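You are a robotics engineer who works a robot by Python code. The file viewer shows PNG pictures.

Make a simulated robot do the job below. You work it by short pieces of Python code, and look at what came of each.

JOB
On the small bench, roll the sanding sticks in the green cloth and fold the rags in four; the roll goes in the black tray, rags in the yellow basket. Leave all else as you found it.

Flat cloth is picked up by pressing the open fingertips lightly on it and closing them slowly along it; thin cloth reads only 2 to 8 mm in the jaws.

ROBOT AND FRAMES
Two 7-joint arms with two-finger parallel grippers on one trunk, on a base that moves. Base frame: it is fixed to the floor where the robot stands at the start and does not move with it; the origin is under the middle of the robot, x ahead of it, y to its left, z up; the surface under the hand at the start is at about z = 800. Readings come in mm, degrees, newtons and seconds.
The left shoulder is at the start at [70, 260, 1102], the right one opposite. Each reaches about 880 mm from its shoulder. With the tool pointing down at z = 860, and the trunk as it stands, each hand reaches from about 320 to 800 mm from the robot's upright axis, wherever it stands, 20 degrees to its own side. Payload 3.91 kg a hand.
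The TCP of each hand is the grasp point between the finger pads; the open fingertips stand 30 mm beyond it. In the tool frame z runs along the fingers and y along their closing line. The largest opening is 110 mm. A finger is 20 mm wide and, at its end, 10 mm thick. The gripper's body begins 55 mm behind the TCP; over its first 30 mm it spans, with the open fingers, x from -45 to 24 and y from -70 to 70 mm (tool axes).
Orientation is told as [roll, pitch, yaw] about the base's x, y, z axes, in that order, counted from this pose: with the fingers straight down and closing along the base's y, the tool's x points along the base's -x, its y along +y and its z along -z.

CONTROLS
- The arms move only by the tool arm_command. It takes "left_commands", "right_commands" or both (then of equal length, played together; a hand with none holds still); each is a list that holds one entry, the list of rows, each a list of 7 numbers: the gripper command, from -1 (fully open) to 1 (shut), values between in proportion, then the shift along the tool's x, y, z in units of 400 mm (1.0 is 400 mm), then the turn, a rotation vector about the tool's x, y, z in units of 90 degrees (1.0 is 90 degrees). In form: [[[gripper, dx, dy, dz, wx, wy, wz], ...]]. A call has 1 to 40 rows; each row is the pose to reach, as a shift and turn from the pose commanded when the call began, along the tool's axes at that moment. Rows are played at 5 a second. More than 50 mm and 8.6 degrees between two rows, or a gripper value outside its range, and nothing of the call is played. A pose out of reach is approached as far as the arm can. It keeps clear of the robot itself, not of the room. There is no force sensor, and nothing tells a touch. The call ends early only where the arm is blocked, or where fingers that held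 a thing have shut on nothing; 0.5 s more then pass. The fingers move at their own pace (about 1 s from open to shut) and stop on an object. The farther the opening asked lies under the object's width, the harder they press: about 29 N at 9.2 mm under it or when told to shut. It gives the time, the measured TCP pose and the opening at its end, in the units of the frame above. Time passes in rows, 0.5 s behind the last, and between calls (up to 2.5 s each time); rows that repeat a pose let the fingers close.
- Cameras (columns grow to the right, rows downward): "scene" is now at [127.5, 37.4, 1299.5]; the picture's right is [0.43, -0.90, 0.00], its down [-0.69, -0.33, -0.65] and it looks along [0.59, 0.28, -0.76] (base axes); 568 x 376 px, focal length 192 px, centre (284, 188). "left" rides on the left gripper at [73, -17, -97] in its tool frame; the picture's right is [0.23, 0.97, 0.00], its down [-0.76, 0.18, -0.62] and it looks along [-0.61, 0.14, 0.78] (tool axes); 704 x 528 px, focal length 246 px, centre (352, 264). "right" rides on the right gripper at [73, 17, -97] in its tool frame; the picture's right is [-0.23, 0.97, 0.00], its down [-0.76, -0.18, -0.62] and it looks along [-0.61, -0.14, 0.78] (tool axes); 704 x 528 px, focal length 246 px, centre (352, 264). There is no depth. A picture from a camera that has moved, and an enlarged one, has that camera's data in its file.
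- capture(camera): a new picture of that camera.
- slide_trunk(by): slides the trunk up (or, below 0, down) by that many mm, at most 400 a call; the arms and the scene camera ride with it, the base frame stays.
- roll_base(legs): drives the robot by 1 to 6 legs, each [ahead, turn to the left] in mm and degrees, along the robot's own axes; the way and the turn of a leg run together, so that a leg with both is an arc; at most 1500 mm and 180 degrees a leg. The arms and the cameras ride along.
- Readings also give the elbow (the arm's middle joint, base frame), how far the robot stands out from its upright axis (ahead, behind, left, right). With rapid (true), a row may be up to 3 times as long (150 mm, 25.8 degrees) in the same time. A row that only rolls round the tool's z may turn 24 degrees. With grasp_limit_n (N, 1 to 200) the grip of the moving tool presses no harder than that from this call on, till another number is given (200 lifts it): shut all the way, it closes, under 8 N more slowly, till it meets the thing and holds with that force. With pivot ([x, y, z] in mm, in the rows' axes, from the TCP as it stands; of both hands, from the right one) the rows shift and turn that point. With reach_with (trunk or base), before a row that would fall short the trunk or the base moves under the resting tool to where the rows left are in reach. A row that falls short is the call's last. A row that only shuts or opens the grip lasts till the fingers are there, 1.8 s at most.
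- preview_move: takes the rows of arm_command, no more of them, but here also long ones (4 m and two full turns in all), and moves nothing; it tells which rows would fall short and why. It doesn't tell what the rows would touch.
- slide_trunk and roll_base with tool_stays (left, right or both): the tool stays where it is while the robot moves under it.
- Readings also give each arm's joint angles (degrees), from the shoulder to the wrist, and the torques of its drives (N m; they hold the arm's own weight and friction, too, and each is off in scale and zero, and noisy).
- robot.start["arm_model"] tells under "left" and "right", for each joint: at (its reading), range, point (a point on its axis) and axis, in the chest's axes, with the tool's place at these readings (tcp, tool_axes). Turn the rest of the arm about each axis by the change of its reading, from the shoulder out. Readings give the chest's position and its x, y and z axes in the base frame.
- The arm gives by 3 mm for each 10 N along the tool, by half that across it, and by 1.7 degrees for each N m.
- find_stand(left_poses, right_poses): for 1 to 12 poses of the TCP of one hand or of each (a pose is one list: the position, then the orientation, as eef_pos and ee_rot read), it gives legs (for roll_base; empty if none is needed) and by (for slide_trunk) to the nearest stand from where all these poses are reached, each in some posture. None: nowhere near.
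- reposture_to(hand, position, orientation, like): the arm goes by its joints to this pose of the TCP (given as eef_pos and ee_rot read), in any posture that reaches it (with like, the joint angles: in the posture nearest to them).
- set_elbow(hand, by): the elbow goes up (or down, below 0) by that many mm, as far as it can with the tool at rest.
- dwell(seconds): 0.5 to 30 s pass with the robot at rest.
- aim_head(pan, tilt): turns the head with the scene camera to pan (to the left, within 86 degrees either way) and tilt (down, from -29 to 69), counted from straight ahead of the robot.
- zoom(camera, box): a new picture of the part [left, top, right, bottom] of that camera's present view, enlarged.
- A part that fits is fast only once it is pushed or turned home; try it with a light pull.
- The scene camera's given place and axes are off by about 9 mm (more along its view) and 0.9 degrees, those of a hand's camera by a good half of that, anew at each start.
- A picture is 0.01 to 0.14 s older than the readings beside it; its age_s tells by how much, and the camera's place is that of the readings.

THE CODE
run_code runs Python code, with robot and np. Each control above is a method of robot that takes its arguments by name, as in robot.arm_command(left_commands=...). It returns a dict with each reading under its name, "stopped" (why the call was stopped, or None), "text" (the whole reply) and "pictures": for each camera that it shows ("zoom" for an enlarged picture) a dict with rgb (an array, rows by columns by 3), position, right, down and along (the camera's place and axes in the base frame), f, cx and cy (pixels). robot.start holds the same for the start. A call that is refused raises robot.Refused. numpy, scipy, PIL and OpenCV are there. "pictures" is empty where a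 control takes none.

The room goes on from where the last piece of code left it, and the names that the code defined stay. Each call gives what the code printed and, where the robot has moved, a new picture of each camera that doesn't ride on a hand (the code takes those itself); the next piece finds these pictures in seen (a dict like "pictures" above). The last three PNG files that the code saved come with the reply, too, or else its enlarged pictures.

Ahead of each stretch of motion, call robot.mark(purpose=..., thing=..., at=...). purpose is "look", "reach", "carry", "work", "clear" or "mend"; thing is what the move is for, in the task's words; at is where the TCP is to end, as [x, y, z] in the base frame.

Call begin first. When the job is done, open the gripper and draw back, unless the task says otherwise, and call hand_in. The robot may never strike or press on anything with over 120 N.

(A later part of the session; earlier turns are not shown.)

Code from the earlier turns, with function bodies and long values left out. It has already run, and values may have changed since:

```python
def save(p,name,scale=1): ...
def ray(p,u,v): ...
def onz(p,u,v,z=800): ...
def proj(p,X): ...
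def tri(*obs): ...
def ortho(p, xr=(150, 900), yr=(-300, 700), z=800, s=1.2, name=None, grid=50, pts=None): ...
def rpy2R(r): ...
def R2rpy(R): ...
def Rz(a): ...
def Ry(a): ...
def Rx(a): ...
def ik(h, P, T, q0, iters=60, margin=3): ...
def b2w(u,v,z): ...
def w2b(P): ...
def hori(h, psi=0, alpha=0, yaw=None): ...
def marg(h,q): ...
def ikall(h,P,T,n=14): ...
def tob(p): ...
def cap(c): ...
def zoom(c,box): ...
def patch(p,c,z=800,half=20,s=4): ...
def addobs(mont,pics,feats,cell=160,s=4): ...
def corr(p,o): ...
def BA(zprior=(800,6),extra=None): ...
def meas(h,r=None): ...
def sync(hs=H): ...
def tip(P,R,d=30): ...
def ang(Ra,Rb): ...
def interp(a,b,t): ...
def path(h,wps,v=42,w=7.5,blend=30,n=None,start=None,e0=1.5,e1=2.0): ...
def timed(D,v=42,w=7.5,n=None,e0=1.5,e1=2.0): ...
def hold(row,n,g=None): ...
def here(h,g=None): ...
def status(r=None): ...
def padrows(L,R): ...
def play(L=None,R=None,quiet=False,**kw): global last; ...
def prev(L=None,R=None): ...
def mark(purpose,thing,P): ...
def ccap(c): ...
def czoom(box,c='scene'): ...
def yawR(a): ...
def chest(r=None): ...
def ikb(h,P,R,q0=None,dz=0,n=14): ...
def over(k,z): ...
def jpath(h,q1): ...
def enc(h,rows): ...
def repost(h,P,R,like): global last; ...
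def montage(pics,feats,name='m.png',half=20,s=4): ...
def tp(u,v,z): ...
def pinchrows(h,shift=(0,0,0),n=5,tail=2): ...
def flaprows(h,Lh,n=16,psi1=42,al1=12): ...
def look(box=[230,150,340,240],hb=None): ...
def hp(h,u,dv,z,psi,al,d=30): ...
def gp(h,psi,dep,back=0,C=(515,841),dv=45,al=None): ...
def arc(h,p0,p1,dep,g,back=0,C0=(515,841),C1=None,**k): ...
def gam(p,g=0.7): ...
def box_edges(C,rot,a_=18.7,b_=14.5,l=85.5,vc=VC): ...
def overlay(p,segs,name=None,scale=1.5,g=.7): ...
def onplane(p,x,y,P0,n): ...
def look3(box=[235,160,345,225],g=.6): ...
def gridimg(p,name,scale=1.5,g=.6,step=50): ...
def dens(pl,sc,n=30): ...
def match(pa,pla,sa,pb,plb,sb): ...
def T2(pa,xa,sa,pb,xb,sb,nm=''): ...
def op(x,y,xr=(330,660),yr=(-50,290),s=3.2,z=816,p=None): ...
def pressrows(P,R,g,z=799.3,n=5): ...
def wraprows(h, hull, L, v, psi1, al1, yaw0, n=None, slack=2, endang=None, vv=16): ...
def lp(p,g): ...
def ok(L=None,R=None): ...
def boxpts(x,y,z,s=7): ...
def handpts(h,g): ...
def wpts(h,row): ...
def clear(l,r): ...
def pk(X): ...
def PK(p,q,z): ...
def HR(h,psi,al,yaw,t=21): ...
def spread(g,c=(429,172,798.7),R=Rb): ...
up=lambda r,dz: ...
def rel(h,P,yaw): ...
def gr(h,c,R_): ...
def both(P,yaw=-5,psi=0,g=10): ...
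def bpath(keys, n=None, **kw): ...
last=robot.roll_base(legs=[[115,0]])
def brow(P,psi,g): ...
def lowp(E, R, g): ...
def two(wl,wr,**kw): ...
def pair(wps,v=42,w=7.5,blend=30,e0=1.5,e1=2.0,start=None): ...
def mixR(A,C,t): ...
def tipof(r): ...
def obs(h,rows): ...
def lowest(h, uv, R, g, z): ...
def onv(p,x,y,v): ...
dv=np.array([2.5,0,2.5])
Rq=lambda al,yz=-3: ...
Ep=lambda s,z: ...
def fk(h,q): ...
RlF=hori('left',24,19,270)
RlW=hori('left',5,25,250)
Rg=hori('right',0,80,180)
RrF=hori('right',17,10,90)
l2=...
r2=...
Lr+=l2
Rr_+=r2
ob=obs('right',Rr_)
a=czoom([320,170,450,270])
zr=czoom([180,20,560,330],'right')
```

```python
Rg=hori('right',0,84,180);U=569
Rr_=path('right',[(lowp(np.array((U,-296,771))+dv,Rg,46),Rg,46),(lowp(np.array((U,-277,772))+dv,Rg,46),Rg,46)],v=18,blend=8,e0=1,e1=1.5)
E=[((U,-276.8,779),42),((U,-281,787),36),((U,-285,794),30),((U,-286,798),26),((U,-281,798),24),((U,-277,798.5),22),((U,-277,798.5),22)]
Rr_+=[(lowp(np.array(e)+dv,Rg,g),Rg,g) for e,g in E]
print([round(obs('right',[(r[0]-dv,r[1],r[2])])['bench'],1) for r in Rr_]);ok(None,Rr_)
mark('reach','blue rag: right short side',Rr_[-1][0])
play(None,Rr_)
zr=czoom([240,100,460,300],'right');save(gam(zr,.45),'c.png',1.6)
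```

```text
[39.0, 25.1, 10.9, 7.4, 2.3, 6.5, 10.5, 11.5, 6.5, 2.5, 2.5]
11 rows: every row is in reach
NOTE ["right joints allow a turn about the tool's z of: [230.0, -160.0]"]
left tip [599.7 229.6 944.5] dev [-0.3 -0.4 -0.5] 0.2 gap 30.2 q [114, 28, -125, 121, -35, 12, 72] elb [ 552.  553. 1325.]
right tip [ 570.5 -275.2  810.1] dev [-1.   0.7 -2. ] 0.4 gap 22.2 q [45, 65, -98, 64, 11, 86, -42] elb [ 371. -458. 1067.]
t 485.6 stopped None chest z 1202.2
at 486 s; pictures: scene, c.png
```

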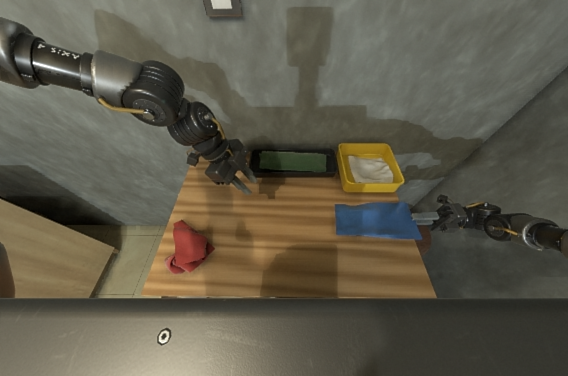

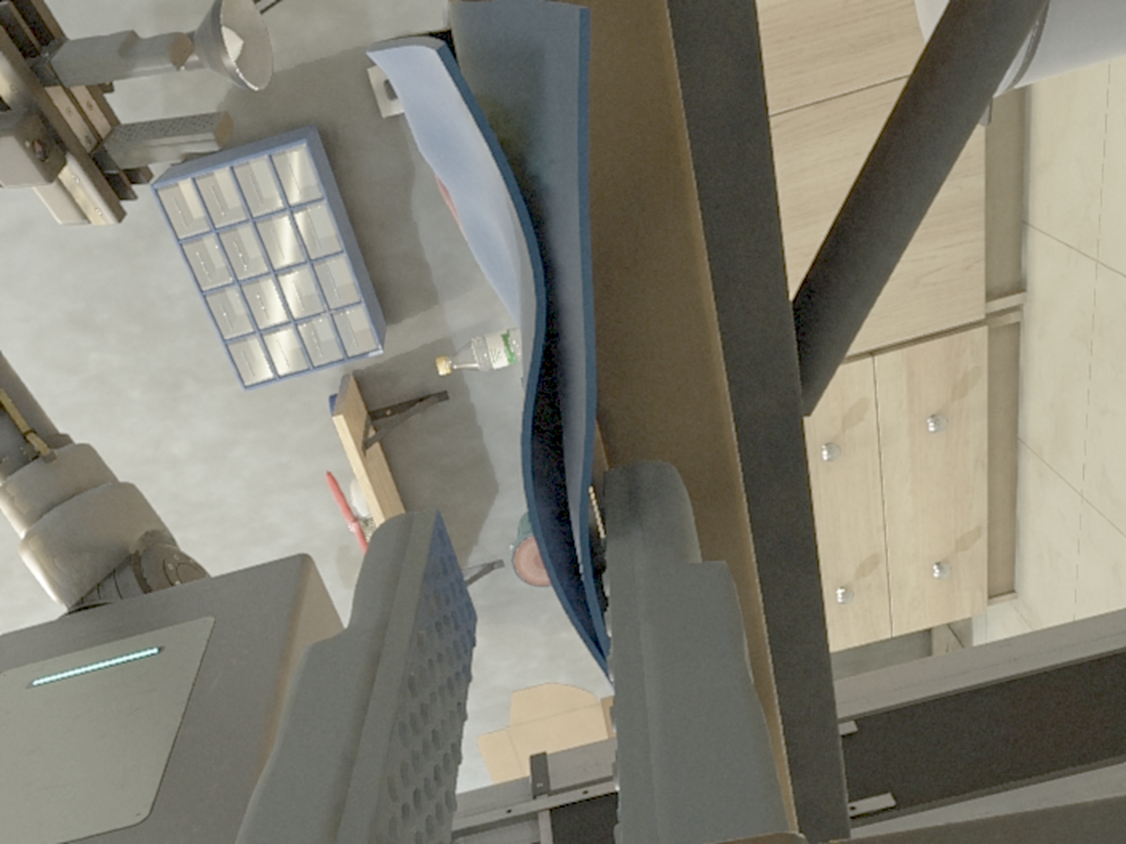

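```python
E=[((U,-277,800),14),((U,-277,802),6),((U,-277,804),0),((U,-277,804),0)]
Rr_=[(lowp(np.array(e)+dv,Rg,g),Rg,g) for e,g in E]
try: play(None,Rr_)
except RuntimeError as e: print(e)
assert last['right_finger_gap']>2.6
Rr_=path('right',[(tip((572,-256,865),Rq(72,0)),Rq(72,0),0),(tip((578,-195,975),Rq(44,0)),Rq(44,0),0),(tip((592,-175,1085),Rq(16,0)),Rq(16,0),0),(tip((640,-200,1130),Rq(8,0)),Rq(8,0),0)],v=36,w=7.5,blend=40,e1=3)
ok(None,Rr_)
mark('carry','blue rag: to the yellow basket',Rr_[-1][0])
try: play(None,Rr_)
except RuntimeError as e: print(e)
a=czoom([345,105,480,225]);save(gam(a,.7),'a.png',2)
r_=ccap('right');save(gam(r_,.55),'c.png',1.5)
l_=ccap('left');save(gam(l_,.6),'b.png',1.4)
```

```text
NOTE ["right joints allow a turn about the tool's z of: [230.0, -160.0]"]
left tip [599.7 229.6 944.5] dev [-0.3 -0.4 -0.5] 0.2 gap 30.2 q [114, 28, -125, 121, -35, 12, 72] elb [ 552.  553. 1325.]
right tip [ 570.2 -276.8  804.9] dev [-1.2  0.2 -1.7] 0.5 gap 2.7 q [44, 64, -98, 62, 11, 87, -42] elb [ 372. -456. 1062.]
t 486.5 stopped None chest z 1202.2
14 rows: every row is in reach
NOTE ["right joints allow a turn about the tool's z of: [200.0, -140.0]"]
left tip [599.7 229.7 944.4] dev [-0.3 -0.3 -0.6] 0.3 gap 30.2 q [114, 28, -125, 121, -35, 12, 72] elb [ 552.  553. 1325.]
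right tip [ 639.7 -201.2 1128.2] dev [-0.2 -1.3 -1.8] 0.3 gap 2.6 q [142, 45, -128, 108, -74, 38, -31] elb [ 430. -378. 1417.]
t 489.8 stopped None chest z 1203.1
at 492 s; pictures: scene, a.png, c.png, b.png
```

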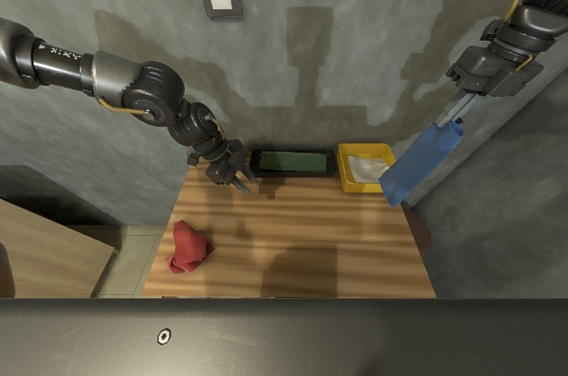

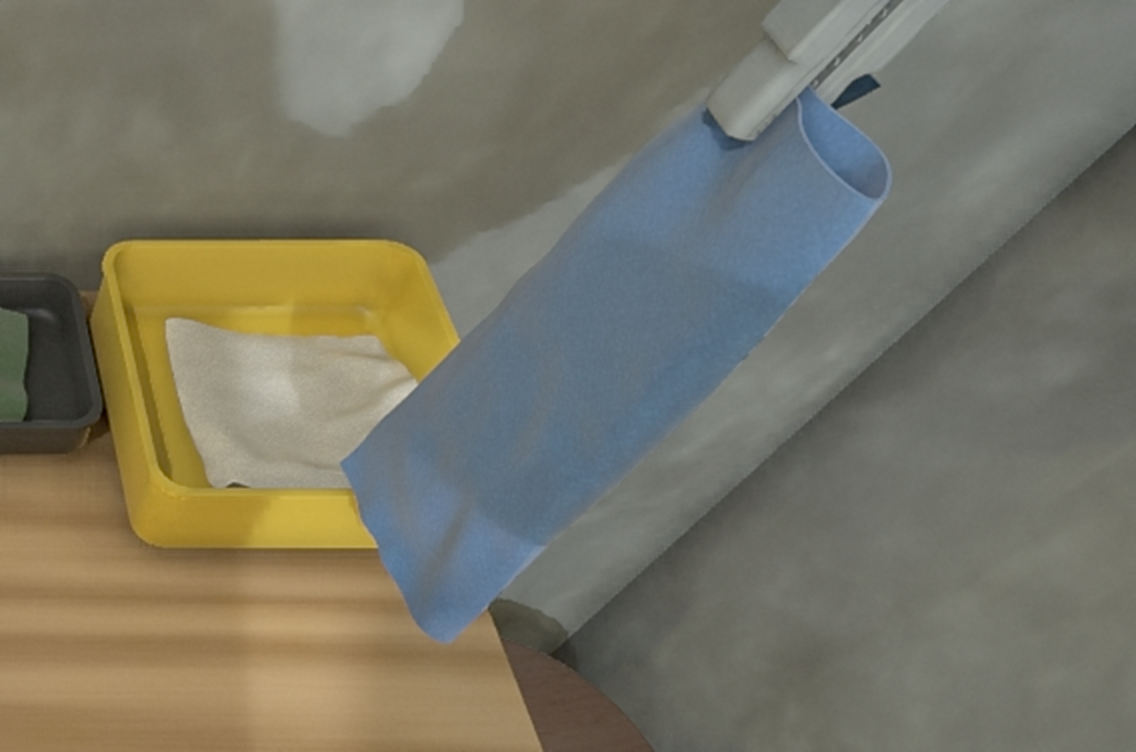

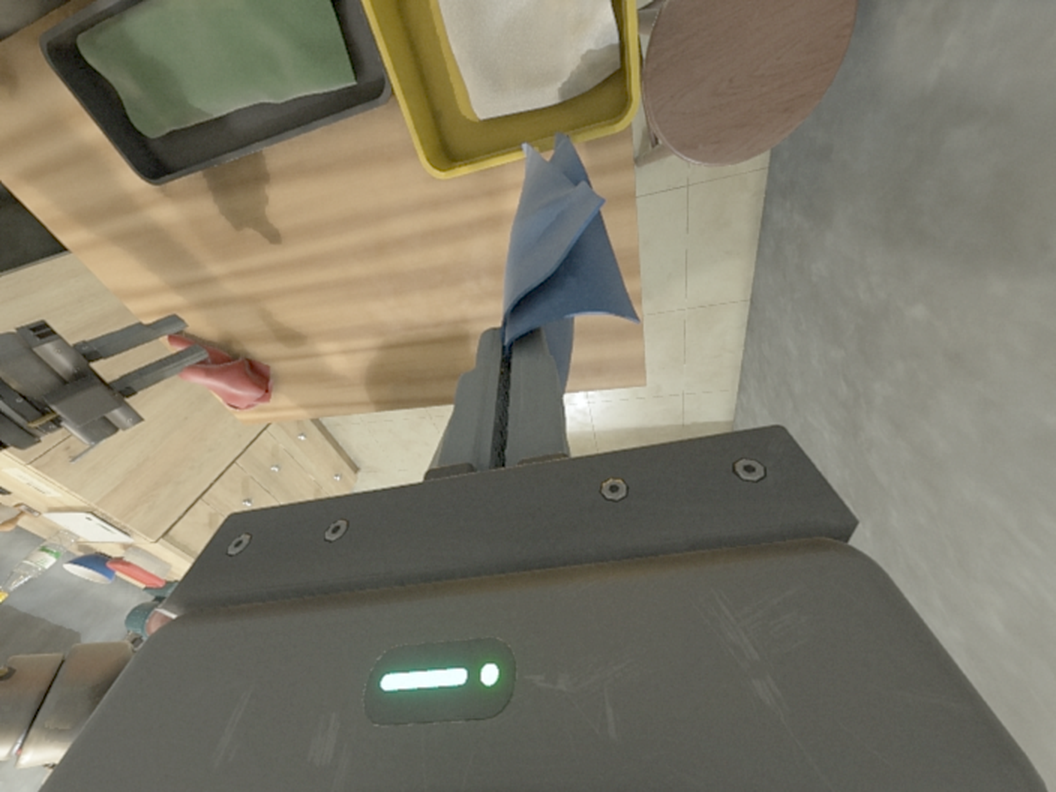

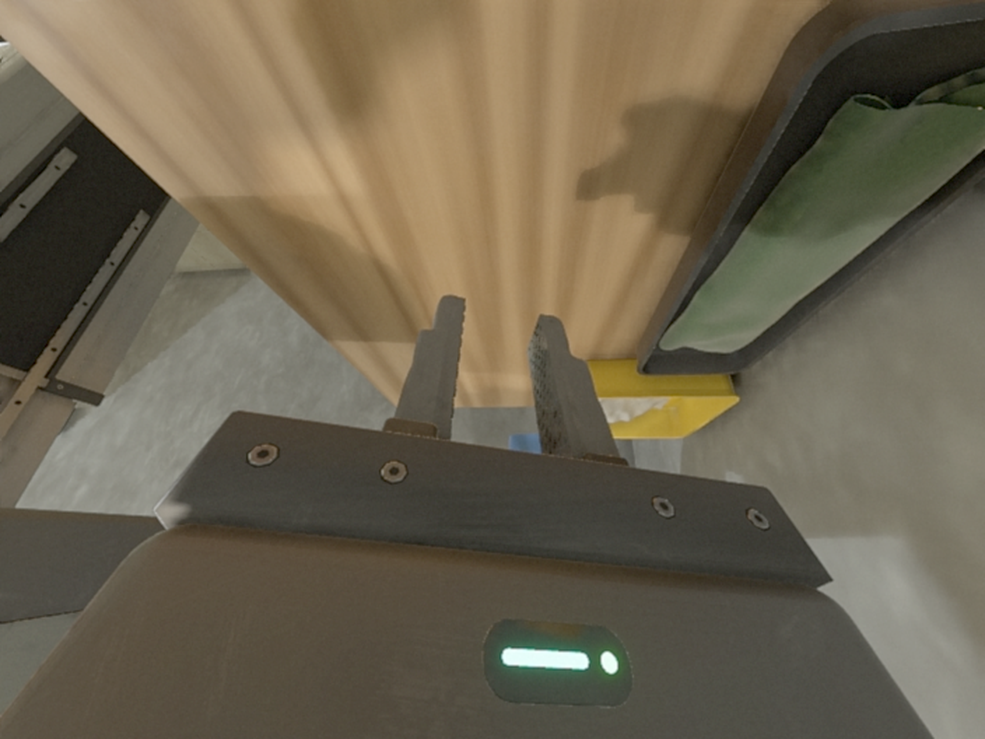

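```python
F1=T2(a,(341,463),2,r_,(524,144),1.5,'far bottom');F2=T2(a,(447,642),2,l_,(510,436),1.4,'fold bottom')
print(onz(r_,561/1.5,133/1.5,F1[2]),T2(a,(880,86),2,r_,(639,322),1.5,'inner top corner'))
```

```text
far bottom [ 688.3 -174.9  872.6] 2.0
fold bottom [ 576.3 -193.1  878.9] 0.1
inner top corner [ 649.1 -246.7 1138. ] 2.5
[ 687.4828584  -209.26881762  872.55438364] [ 649.12622853 -246.74707026 1137.99265071]
at 492 s; pictures: none, as the robot has not moved
```

```python
Rr_=path('right',[(tip((782,-243,1134),Rq(6,0)),Rq(6,0),0),(tip((784,-248,1072),Rq(4,-2)),Rq(4,-2),0)],v=24,w=6,blend=[26,0],e0=2,e1=2)
Rr_+=path('right',[(tip((784,-217,1042),Rq(-4,-2)),Rq(-4,-2),0),(tip((783,-104,955),Rq(-12,0)),Rq(-12,0),0)],start=Rr_[-1],v=22,w=6,blend=20,e0=1)
ob=obs('right',Rr_);print(ob);ok(None,Rr_);assert min(ob.values())>5
mark('carry','blue rag: into the yellow basket',Rr_[-1][0])
try: play(None,Rr_)
except RuntimeError as e: print(e)
a=czoom([325,105,430,205]);save(gam(a,.7),'a.png',2)
r_=czoom([180,0,580,300],'right');save(gam(r_,.55),'c.png',1.6)
```

```text
{'tray': 123.9, 'bench': 152.6, 'wall': 13.5, 'rwall': 346.2, 'bk_front': 127.3, 'bk_back': 121.3, 'bk_left': 93.7, 'bk_right': 170.4}
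22 rows: every row is in reach
NOTE ["right joints allow a turn about the tool's z of: [200.0, -150.0]"]
left tip [599.7 229.7 944.4] dev [-0.3 -0.3 -0.6] 0.2 gap 30.2 q [114, 28, -125, 121, -35, 12, 72] elb [ 551.  552. 1325.]
right tip [ 782.6 -104.4  953.2] dev [-0.4 -0.6 -1.7] 0.5 gap 2.6 q [112, 11, -132, 76, -70, 24, -29] elb [ 594. -176. 1325.]
t 496.5 stopped None chest z 1202.3
at 497 s; pictures: scene, a.png, c.png
```

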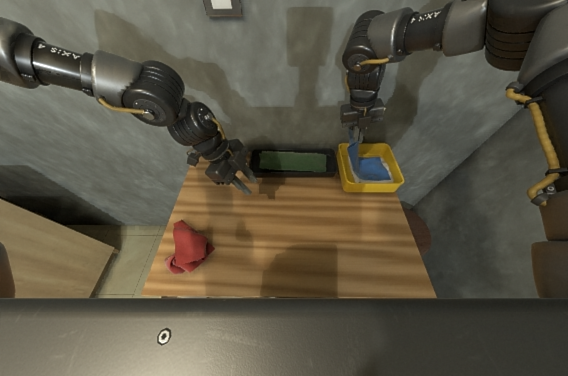

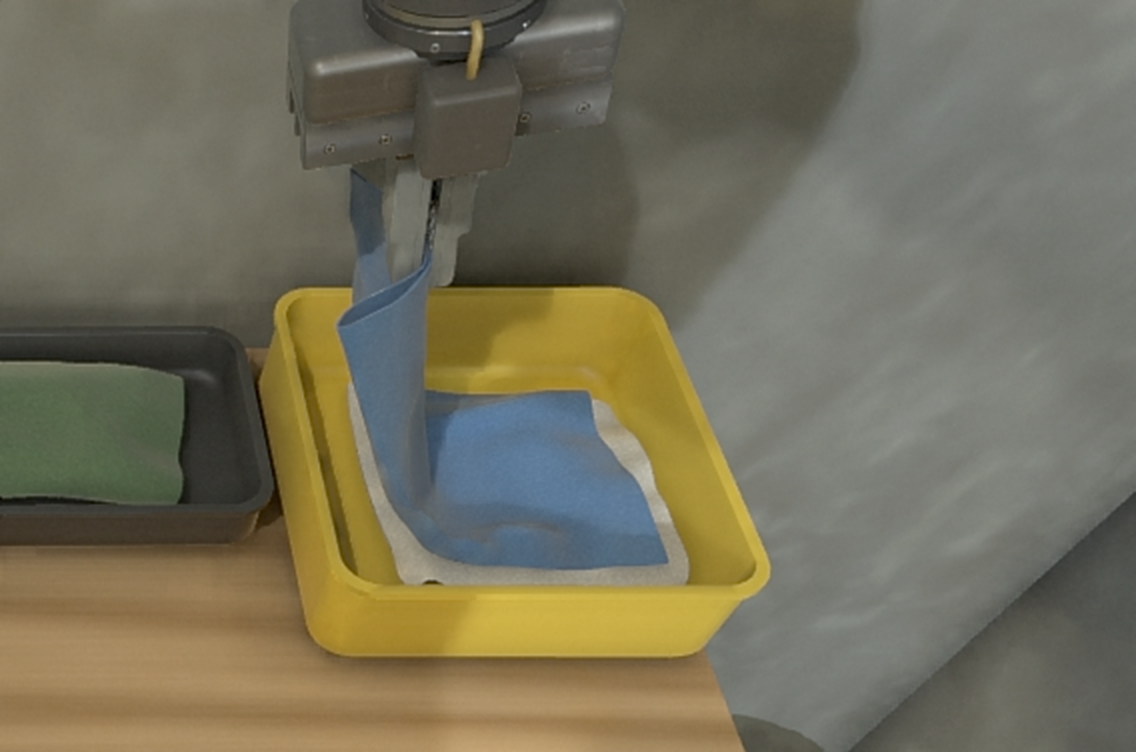

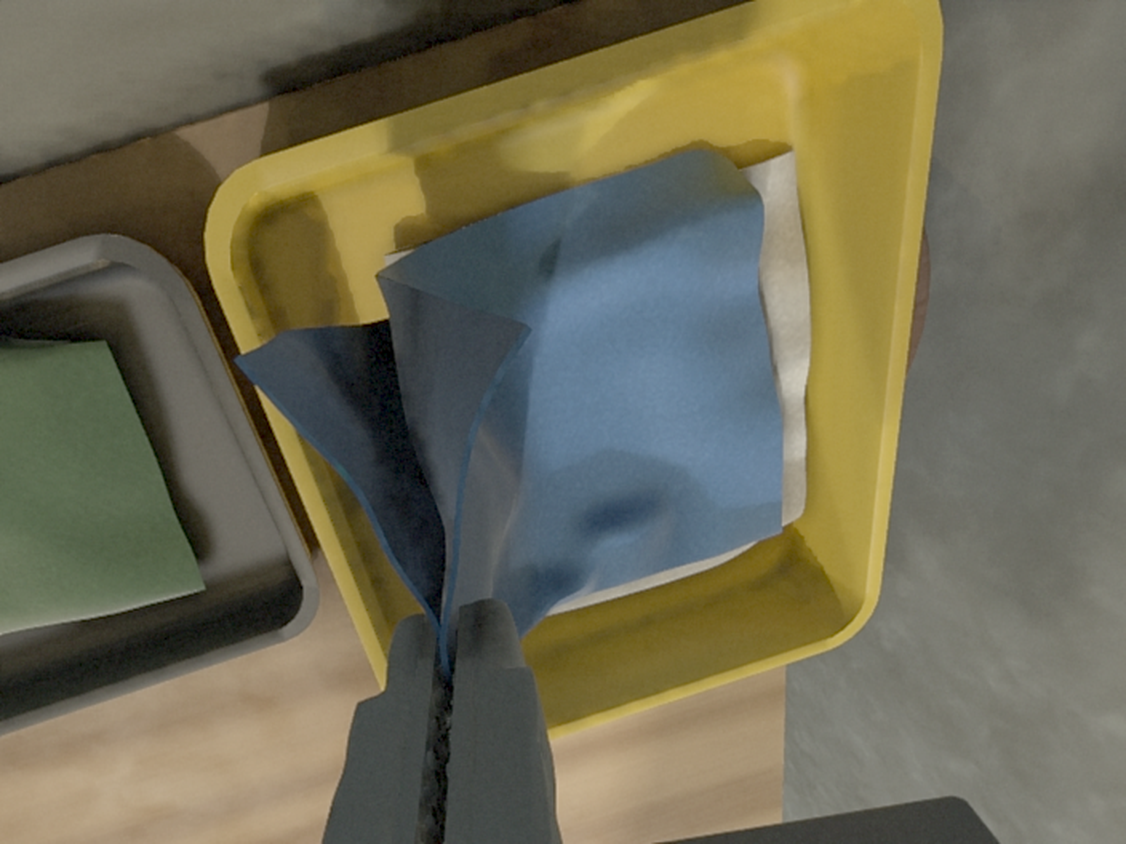

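```python
z2=czoom([400,30,490,110],'right');save(gam(z2,.5),'c.png',1.4)
zs=czoom([365,148,395,172]);save(gam(zs,.6),'a.png',1.6)
print([onz(r_,x/1.6,y/1.6,816).round(1) for x,y in [(712,148),(762,200),(765,320),(783,420),(783,531),(560,192)]])
T2(a,(668,563),2,r_,(783,531),1.6,'near');T2(a,(588,391),2,r_,(745,175),1.6,'far')
```

```text
[array([ 850.5, -231.4,  816. ]), array([ 832.9, -248.4,  816. ]), array([ 796.9, -249.7,  816. ]), array([ 759.3, -257.7,  816. ]), array([ 712. , -258.9,  816. ]), array([ 851.3, -180.3,  816. ])]
near [ 718.9 -250.9  828.6] 0.5
far [ 840.7 -244.1  819.7] 3.3
at 497 s; pictures: c.png, a.png
```

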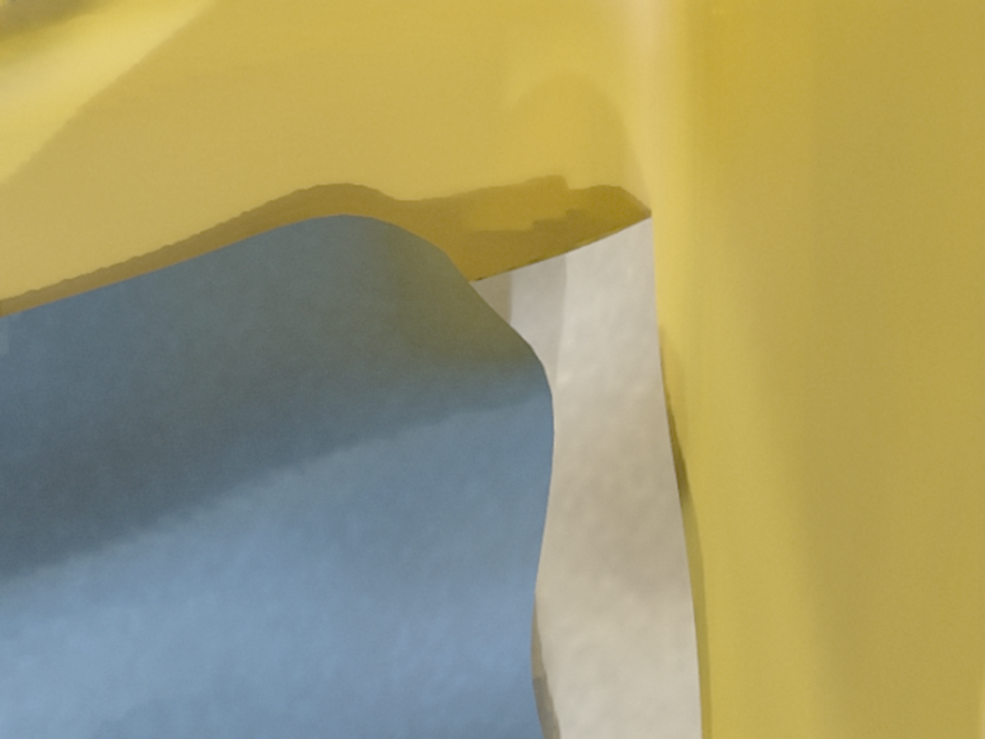

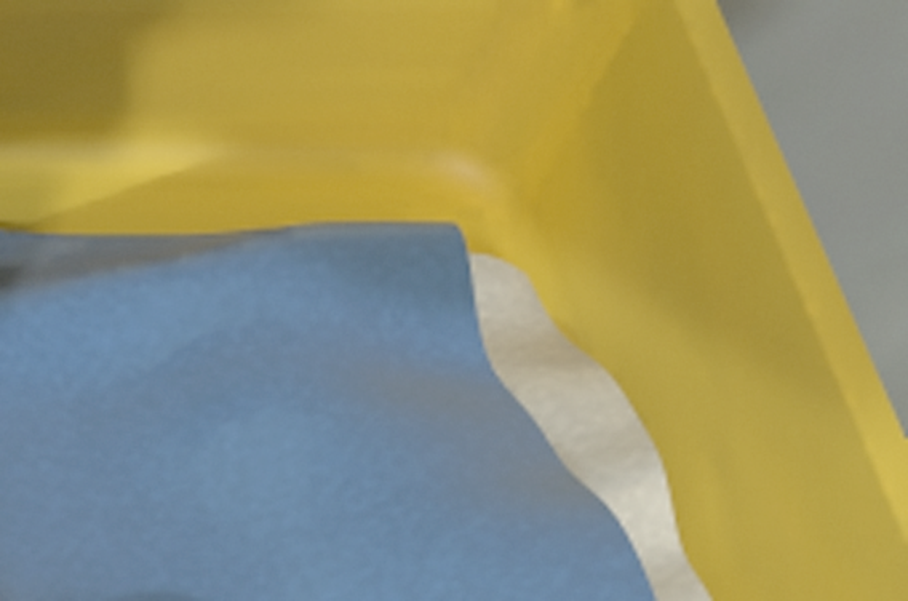

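```python
Rr_=path('right',[(tip((781,-56,953),Rq(-16,0)),Rq(-16,0),0)],v=20,w=6,e0=1,e1=1.5)
Rr_+=path('right',[(tip((782,-100,944),Rq(-12,0)),Rq(-12,0),0)],start=Rr_[-1],v=22,w=6,e0=1,e1=1)
ob=obs('right',Rr_);print(ob);ok(None,Rr_);assert min(ob.values())>5
mark('work','blue rag: draw the lower half straight',Rr_[-1][0])
try: play(None,Rr_)
except RuntimeError as e: print(e)
a=czoom([325,105,430,205]);save(gam(a,.7),'a.png',2)
r_=czoom([180,0,580,300],'right');save(gam(r_,.55),'c.png',1.6)
```

```text
{'tray': 112.3, 'bench': 141.6, 'wall': 15.4, 'rwall': 524.2, 'bk_front': 118.8, 'bk_back': 113.8, 'bk_left': 82.3, 'bk_right': 180.1}
8 rows: every row is in reach
NOTE ["right joints allow a turn about the tool's z of: [200.0, -150.0]"]
left tip [599.7 229.7 944.3] dev [-0.3 -0.3 -0.7] 0.3 gap 30.2 q [114, 28, -125, 121, -35, 12, 72] elb [ 551.  552. 1325.]
right tip [ 780.9 -100.7  941.7] dev [-1.  -0.8 -2.2] 0.3 gap 2.6 q [111, 11, -132, 76, -69, 24, -28] elb [ 597. -171. 1319.]
t 498.9 stopped None chest z 1203.2
at 500 s; pictures: scene, a.png, c.png
```

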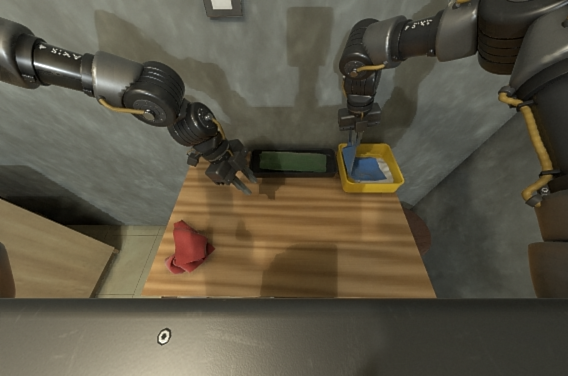

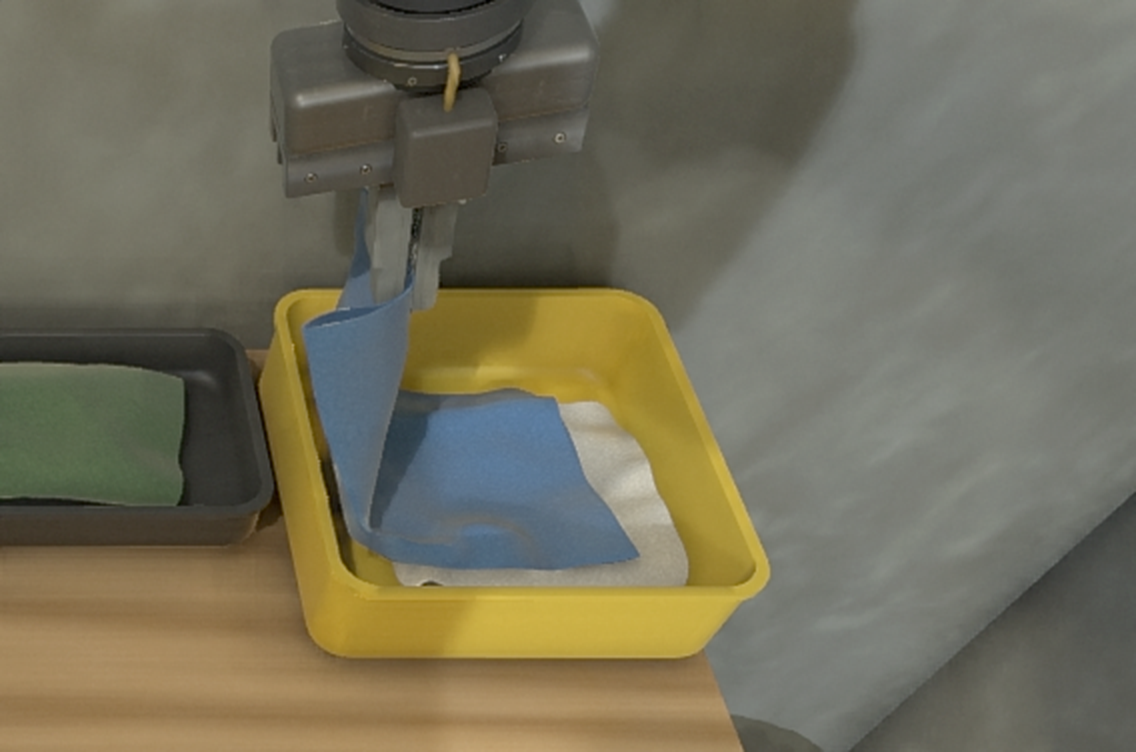

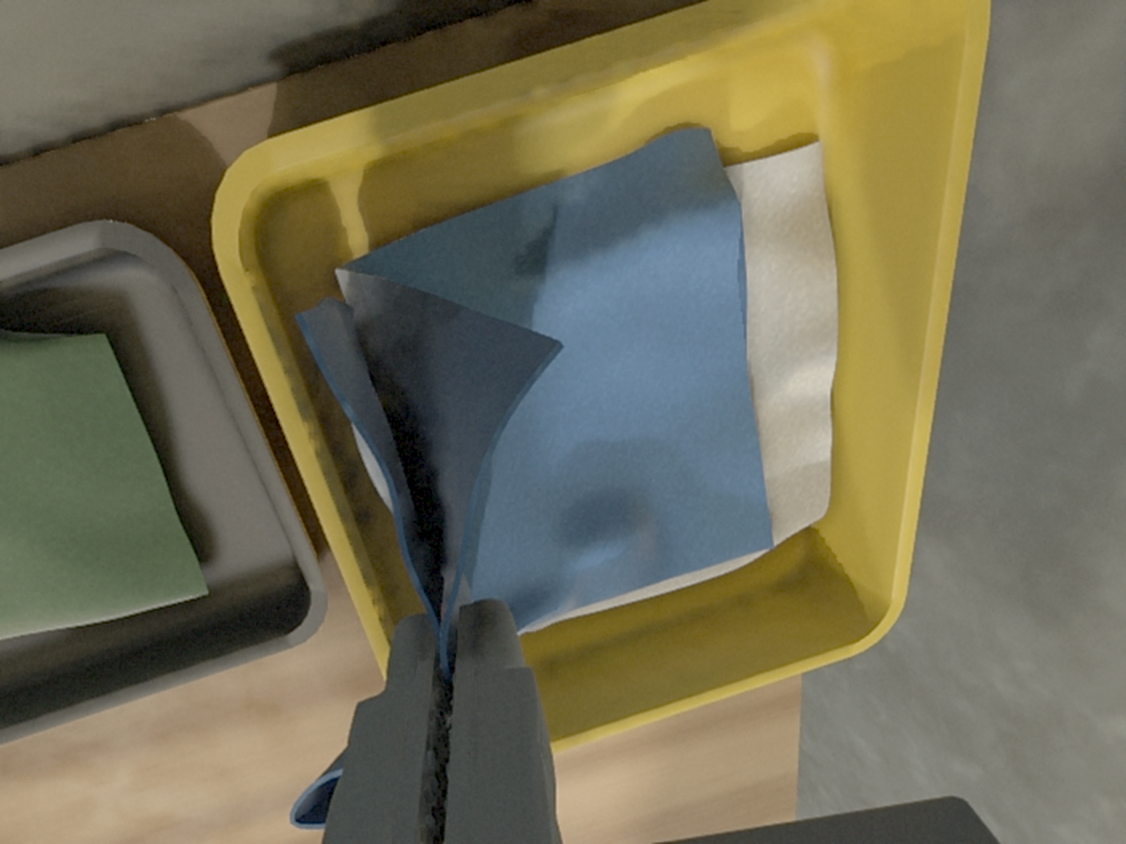

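```python
print([onz(r_,x/1.6,y/1.6,818).round(1) for x,y in [(710,129),(741,210),(748,360),(773,545),(340,268)]])
Rr_=path('right',[(tip((782,-138,922),Rq(2,0)),Rq(2,0),0),(tip((782,-180,896),Rq(16,1)),Rq(16,1),0),(tip((782,-203,862),Rq(26,2)),Rq(26,2),0)],v=20,w=7,blend=20)
ob=obs('right',Rr_);print(ob);ok(None,Rr_);assert min(ob.values())>5
mark('work','blue rag: second fold in the basket',Rr_[-1][0])
try: play(None,Rr_)
except RuntimeError as e: print(e)
a=czoom([330,120,420,200]);save(gam(a,.7),'a.png',2)
r_=czoom([100,0,560,345],'right');save(gam(r_,.55),'c.png',1.6)
```

```text
[array([ 853.6, -221. ,  818. ]), array([ 831.4, -230.6,  818. ]), array([ 786.8, -232.8,  818. ]), array([ 711.8, -243.8,  818. ]), array([ 847.8, -102. ,  818. ])]
{'tray': 108.2, 'bench': 57.3, 'wall': 12.2, 'rwall': 280.7, 'bk_front': 85.9, 'bk_back': 77.4, 'bk_left': 76.4, 'bk_right': 41.0}
10 rows: every row is in reach
NOTE ["right joints allow a turn about the tool's z of: [250.0, -130.0]"]
left tip [599.9 229.5 944.4] dev [-0.1 -0.6 -0.6] 0.2 gap 30.2 q [114, 28, -125, 121, -35, 12, 72] elb [ 552.  553. 1325.]
right tip [ 781.1 -203.6  859.3] dev [-0.9 -0.6 -2.8] 0.3 gap 2.6 q [97, 40, -125, 67, -48, 38, -54] elb [ 548. -349. 1220.]
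t 501.9 stopped None chest z 1202.8
at 502 s; pictures: scene, a.png, c.png
```

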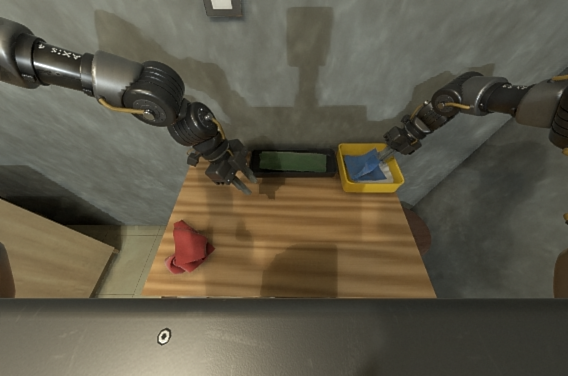

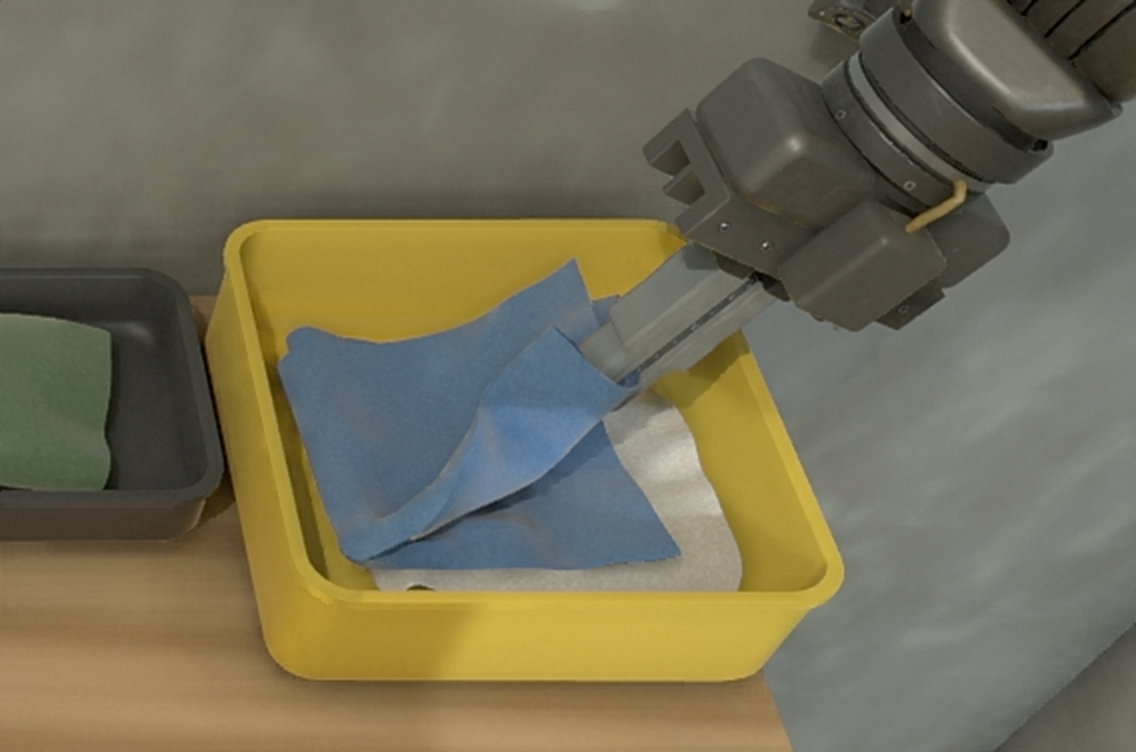

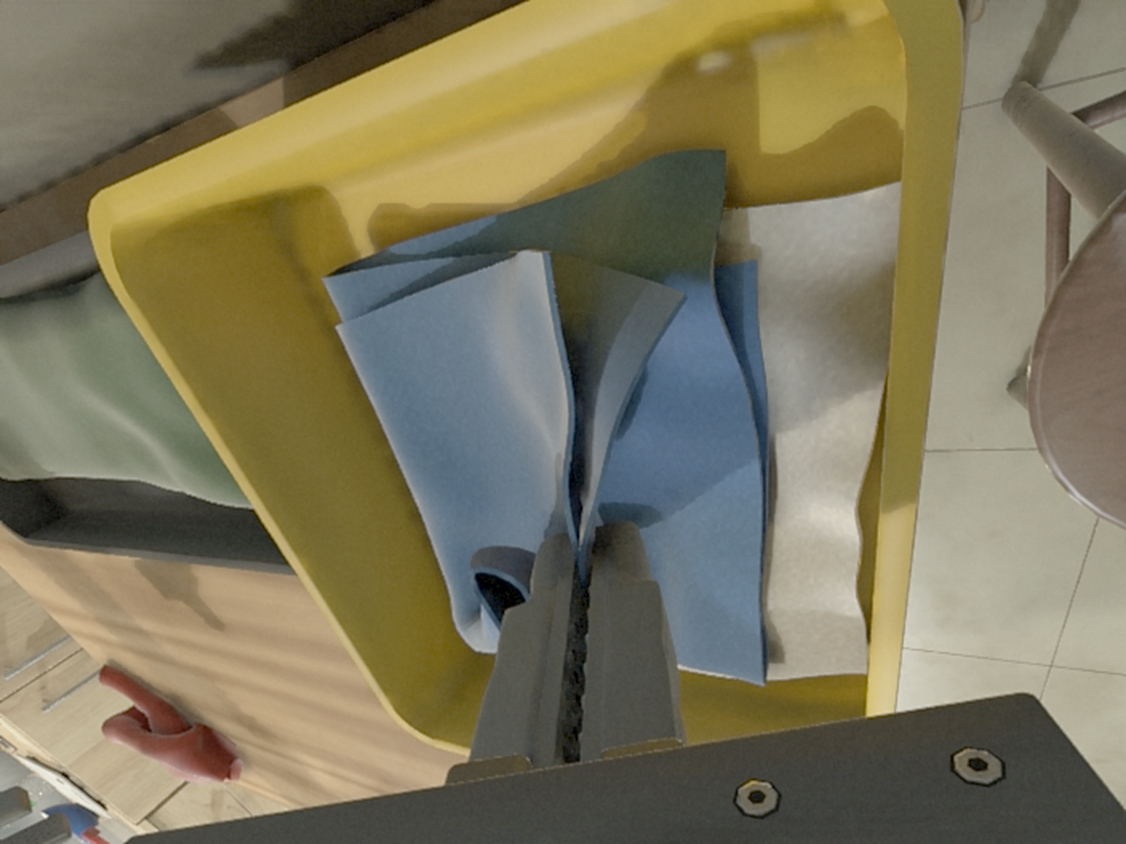

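```python
T2(a,(555,327),2,r_,(475,560),1.6,'flap tip');T2(a,(575,260),2,r_,(549,252),1.6,'outer far corner');T2(a,(618,296),2,r_,(686,296),1.6,'inner far corner')
Rt=hori('right',-8,30,222)
Rr_=path('right',[(tip((784,-178,900),Rt),Rt,0)],v=20,w=8,e0=1,e1=1)
ob=obs('right',Rr_);print(ob);ok(None,Rr_);assert min(ob.values())>5
mark('mend','blue rag: turn the curled corner out',Rr_[-1][0])
try: play(None,Rr_)
except RuntimeError as e: print(e)
a=czoom([330,115,420,200]);save(gam(a,.7),'a.png',2)
r_=czoom([100,0,560,345],'right');save(gam(r_,.55),'c.png',1.4)
```

```text
flap tip [ 793.7 -186.   882.1] 0.7
outer far corner [ 847.5 -213.9  866. ] 0.1
inner far corner [ 836.4 -233.   856.1] 0.3
{'tray': 123.9, 'bench': 60.0, 'wall': 11.3, 'rwall': 282.2, 'bk_front': 85.8, 'bk_back': 76.7, 'bk_left': 96.1, 'bk_right': 43.4}
7 rows: every row is in reach
NOTE ["right joints allow a turn about the tool's z of: [280.0, -90.0]"]
left tip [599.6 229.3 944.5] dev [-0.4 -0.7 -0.5] 0.3 gap 30.2 q [114, 28, -125, 121, -35, 12, 72] elb [ 551.  552. 1325.]
right tip [ 782.8 -178.8  897.3] dev [-1.  -0.9 -2.7] 0.4 gap 2.6 q [102, 46, -125, 81, -38, 31, -88] elb [ 520. -381. 1243.]
t 504.0 stopped None chest z 1203.0
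at 505 s; pictures: scene, a.png, c.png
```

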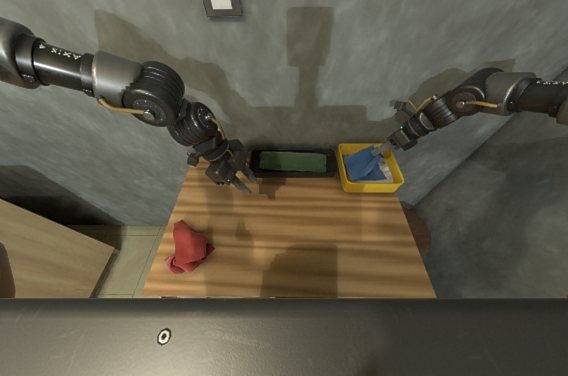

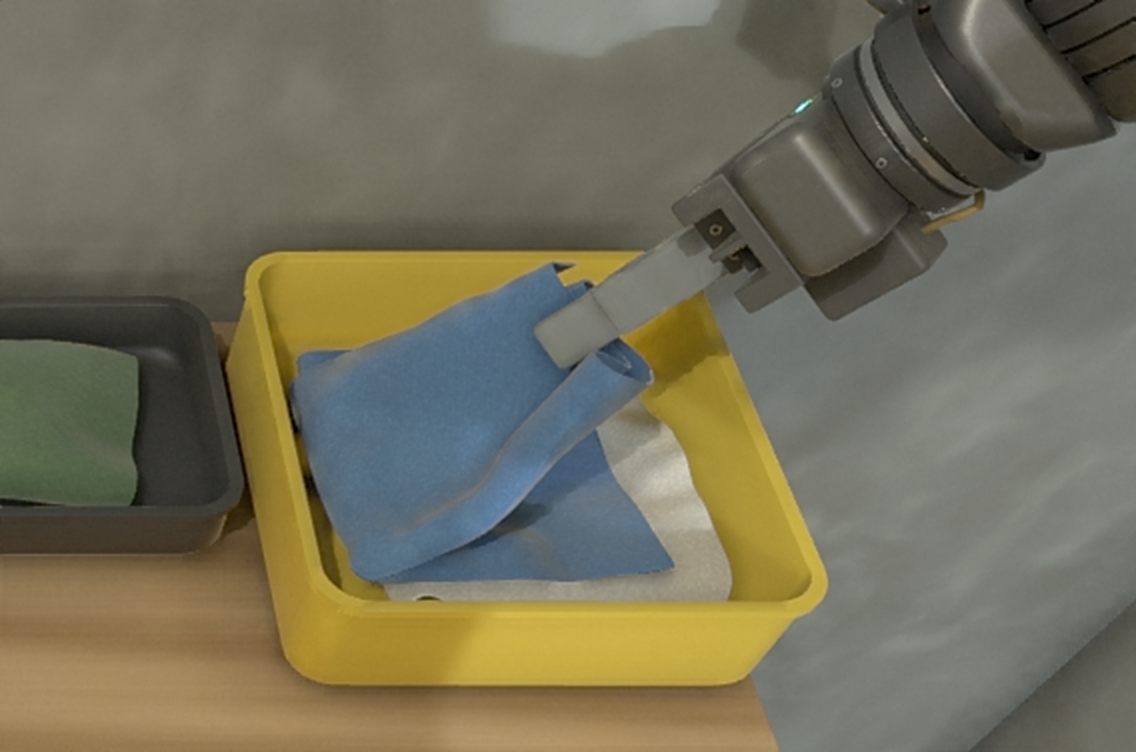

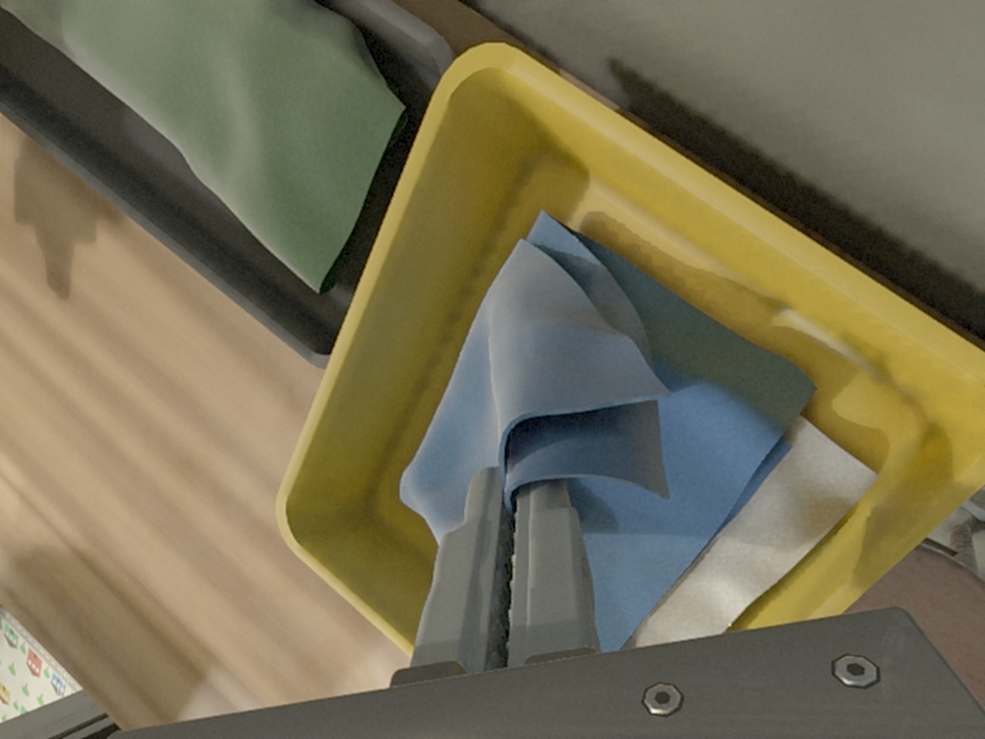

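```python
Rt1=hori('right',-10,38,208);Rt2=hori('right',-8,36,196)
Rr_=path('right',[(tip((780,-205,872),Rt1),Rt1,0),(tip((783,-207,838),Rt2),Rt2,0)],v=18,w=7,blend=15,e0=1,e1=1.5)
ob=obs('right',Rr_);print(ob);ok(None,Rr_);assert min(ob.values())>4
mark('work','blue rag: lay the upper half down',Rr_[-1][0])
try: play(None,Rr_)
except RuntimeError as e: print(e)
a=czoom([330,120,420,200]);save(gam(a,.7),'a.png',2)
r_=czoom([100,0,560,345],'right');save(gam(r_,.55),'c.png',1.5)
```

```text
{'tray': 125.5, 'bench': 29.5, 'wall': 19.9, 'rwall': 228.6, 'bk_front': 54.3, 'bk_back': 58.7, 'bk_left': 98.5, 'bk_right': 15.3}
6 rows: every row is in reach
NOTE ["right joints allow a turn about the tool's z of: [270.0, -110.0]"]
left tip [599.7 229.6 944.4] dev [-0.3 -0.4 -0.6] 0.2 gap 30.2 q [114, 28, -125, 121, -35, 12, 72] elb [ 551.  552. 1325.]
right tip [ 781.8 -207.1  835.2] dev [-1.1 -0.2 -2.8] 0.5 gap 2.6 q [89, 48, -119, 70, -35, 37, -72] elb [ 516. -387. 1183.]
t 506.1 stopped None chest z 1203.0
at 506 s; pictures: scene, a.png, c.png
```

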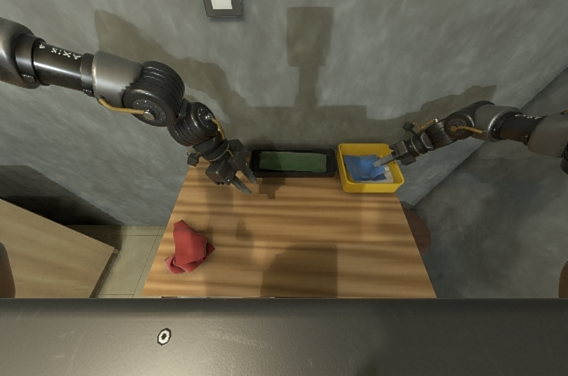

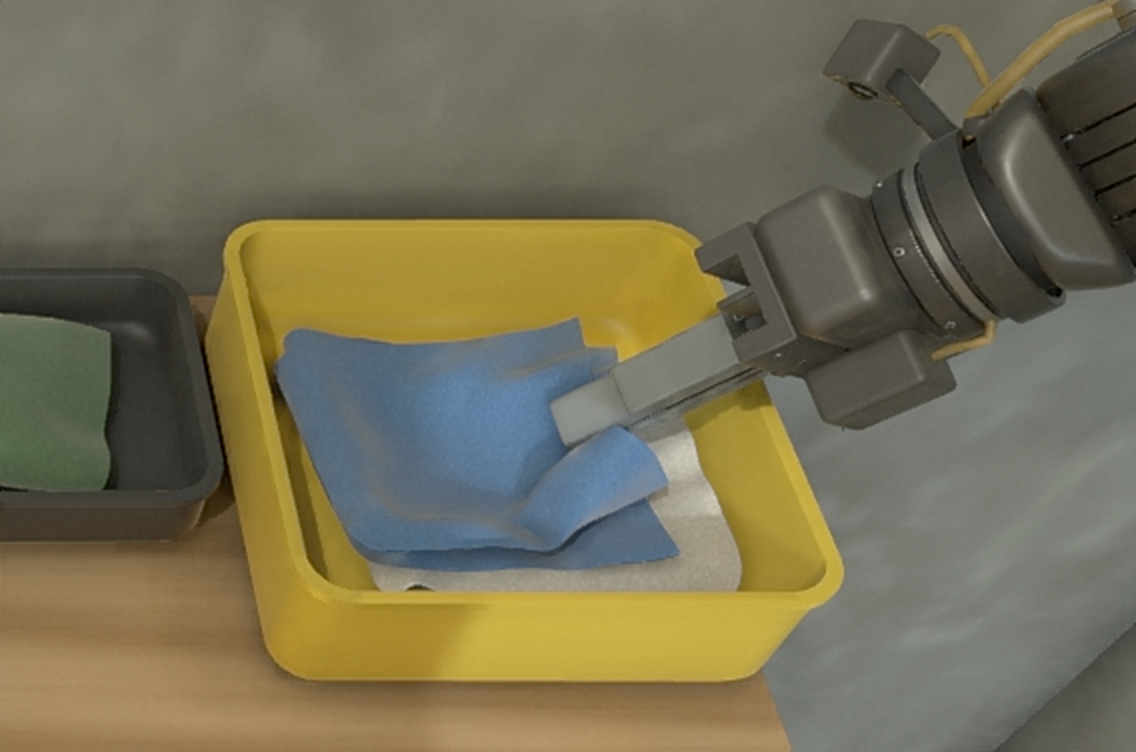

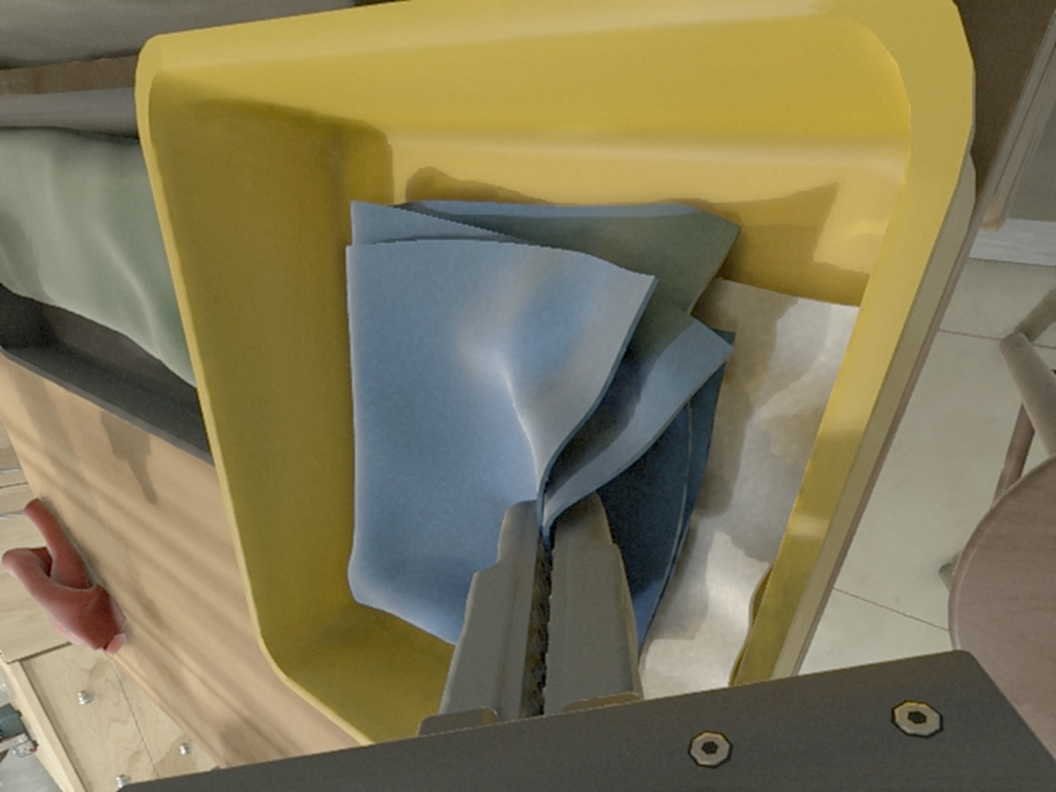

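```python
Rt3=hori('right',-4,33,188)
Rr_=[(tip((783,-210,834),mixR(Rt2,Rt3,.5)),mixR(Rt2,Rt3,.5),0),(tip((783,-213,831),Rt3),Rt3,0),(tip((783,-213,833),Rt3),Rt3,11),(tip((783,-216,837),Rt3),Rt3,15)]
Rr_+=path('right',[(tip((782,-236,866),Rt3),Rt3,15),(tip((748,-205,940),Rq(10,0)),Rq(10,0),30)],start=Rr_[-1],v=26,blend=18,e0=.5)
ob=obs('right',Rr_);print(ob);ok(None,Rr_);assert min(ob.values())>2.5
mark('clear','blue rag: let go in the basket',Rr_[-1][0])
try: play(None,Rr_)
except RuntimeError as e: print(e)
a=czoom([330,125,420,200]);save(gam(a,.7),'a.png',2)
r_=czoom([100,0,560,345],'right');save(gam(r_,.55),'c.png',1.6)
```

```text
{'tray': 132.4, 'bench': 23.1, 'wall': 16.0, 'rwall': 226.4, 'bk_front': 54.8, 'bk_back': 59.1, 'bk_left': 117.0, 'bk_right': 4.2}
11 rows: every row is in reach
NOTE ["right joints allow a turn about the tool's z of: [220.0, -130.0]"]
left tip [599.7 229.2 944.4] dev [-0.3 -0.8 -0.6] 0.3 gap 30.2 q [114, 28, -125, 121, -35, 12, 72] elb [ 551.  552. 1325.]
right tip [ 746.9 -206.5  938.4] dev [-1.1 -1.6 -1.6] 0.5 gap 29.6 q [110, 41, -122, 86, -64, 23, -43] elb [ 531. -354. 1289.]
t 508.9 stopped None chest z 1203.6
at 509 s; pictures: scene, a.png, c.png
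```

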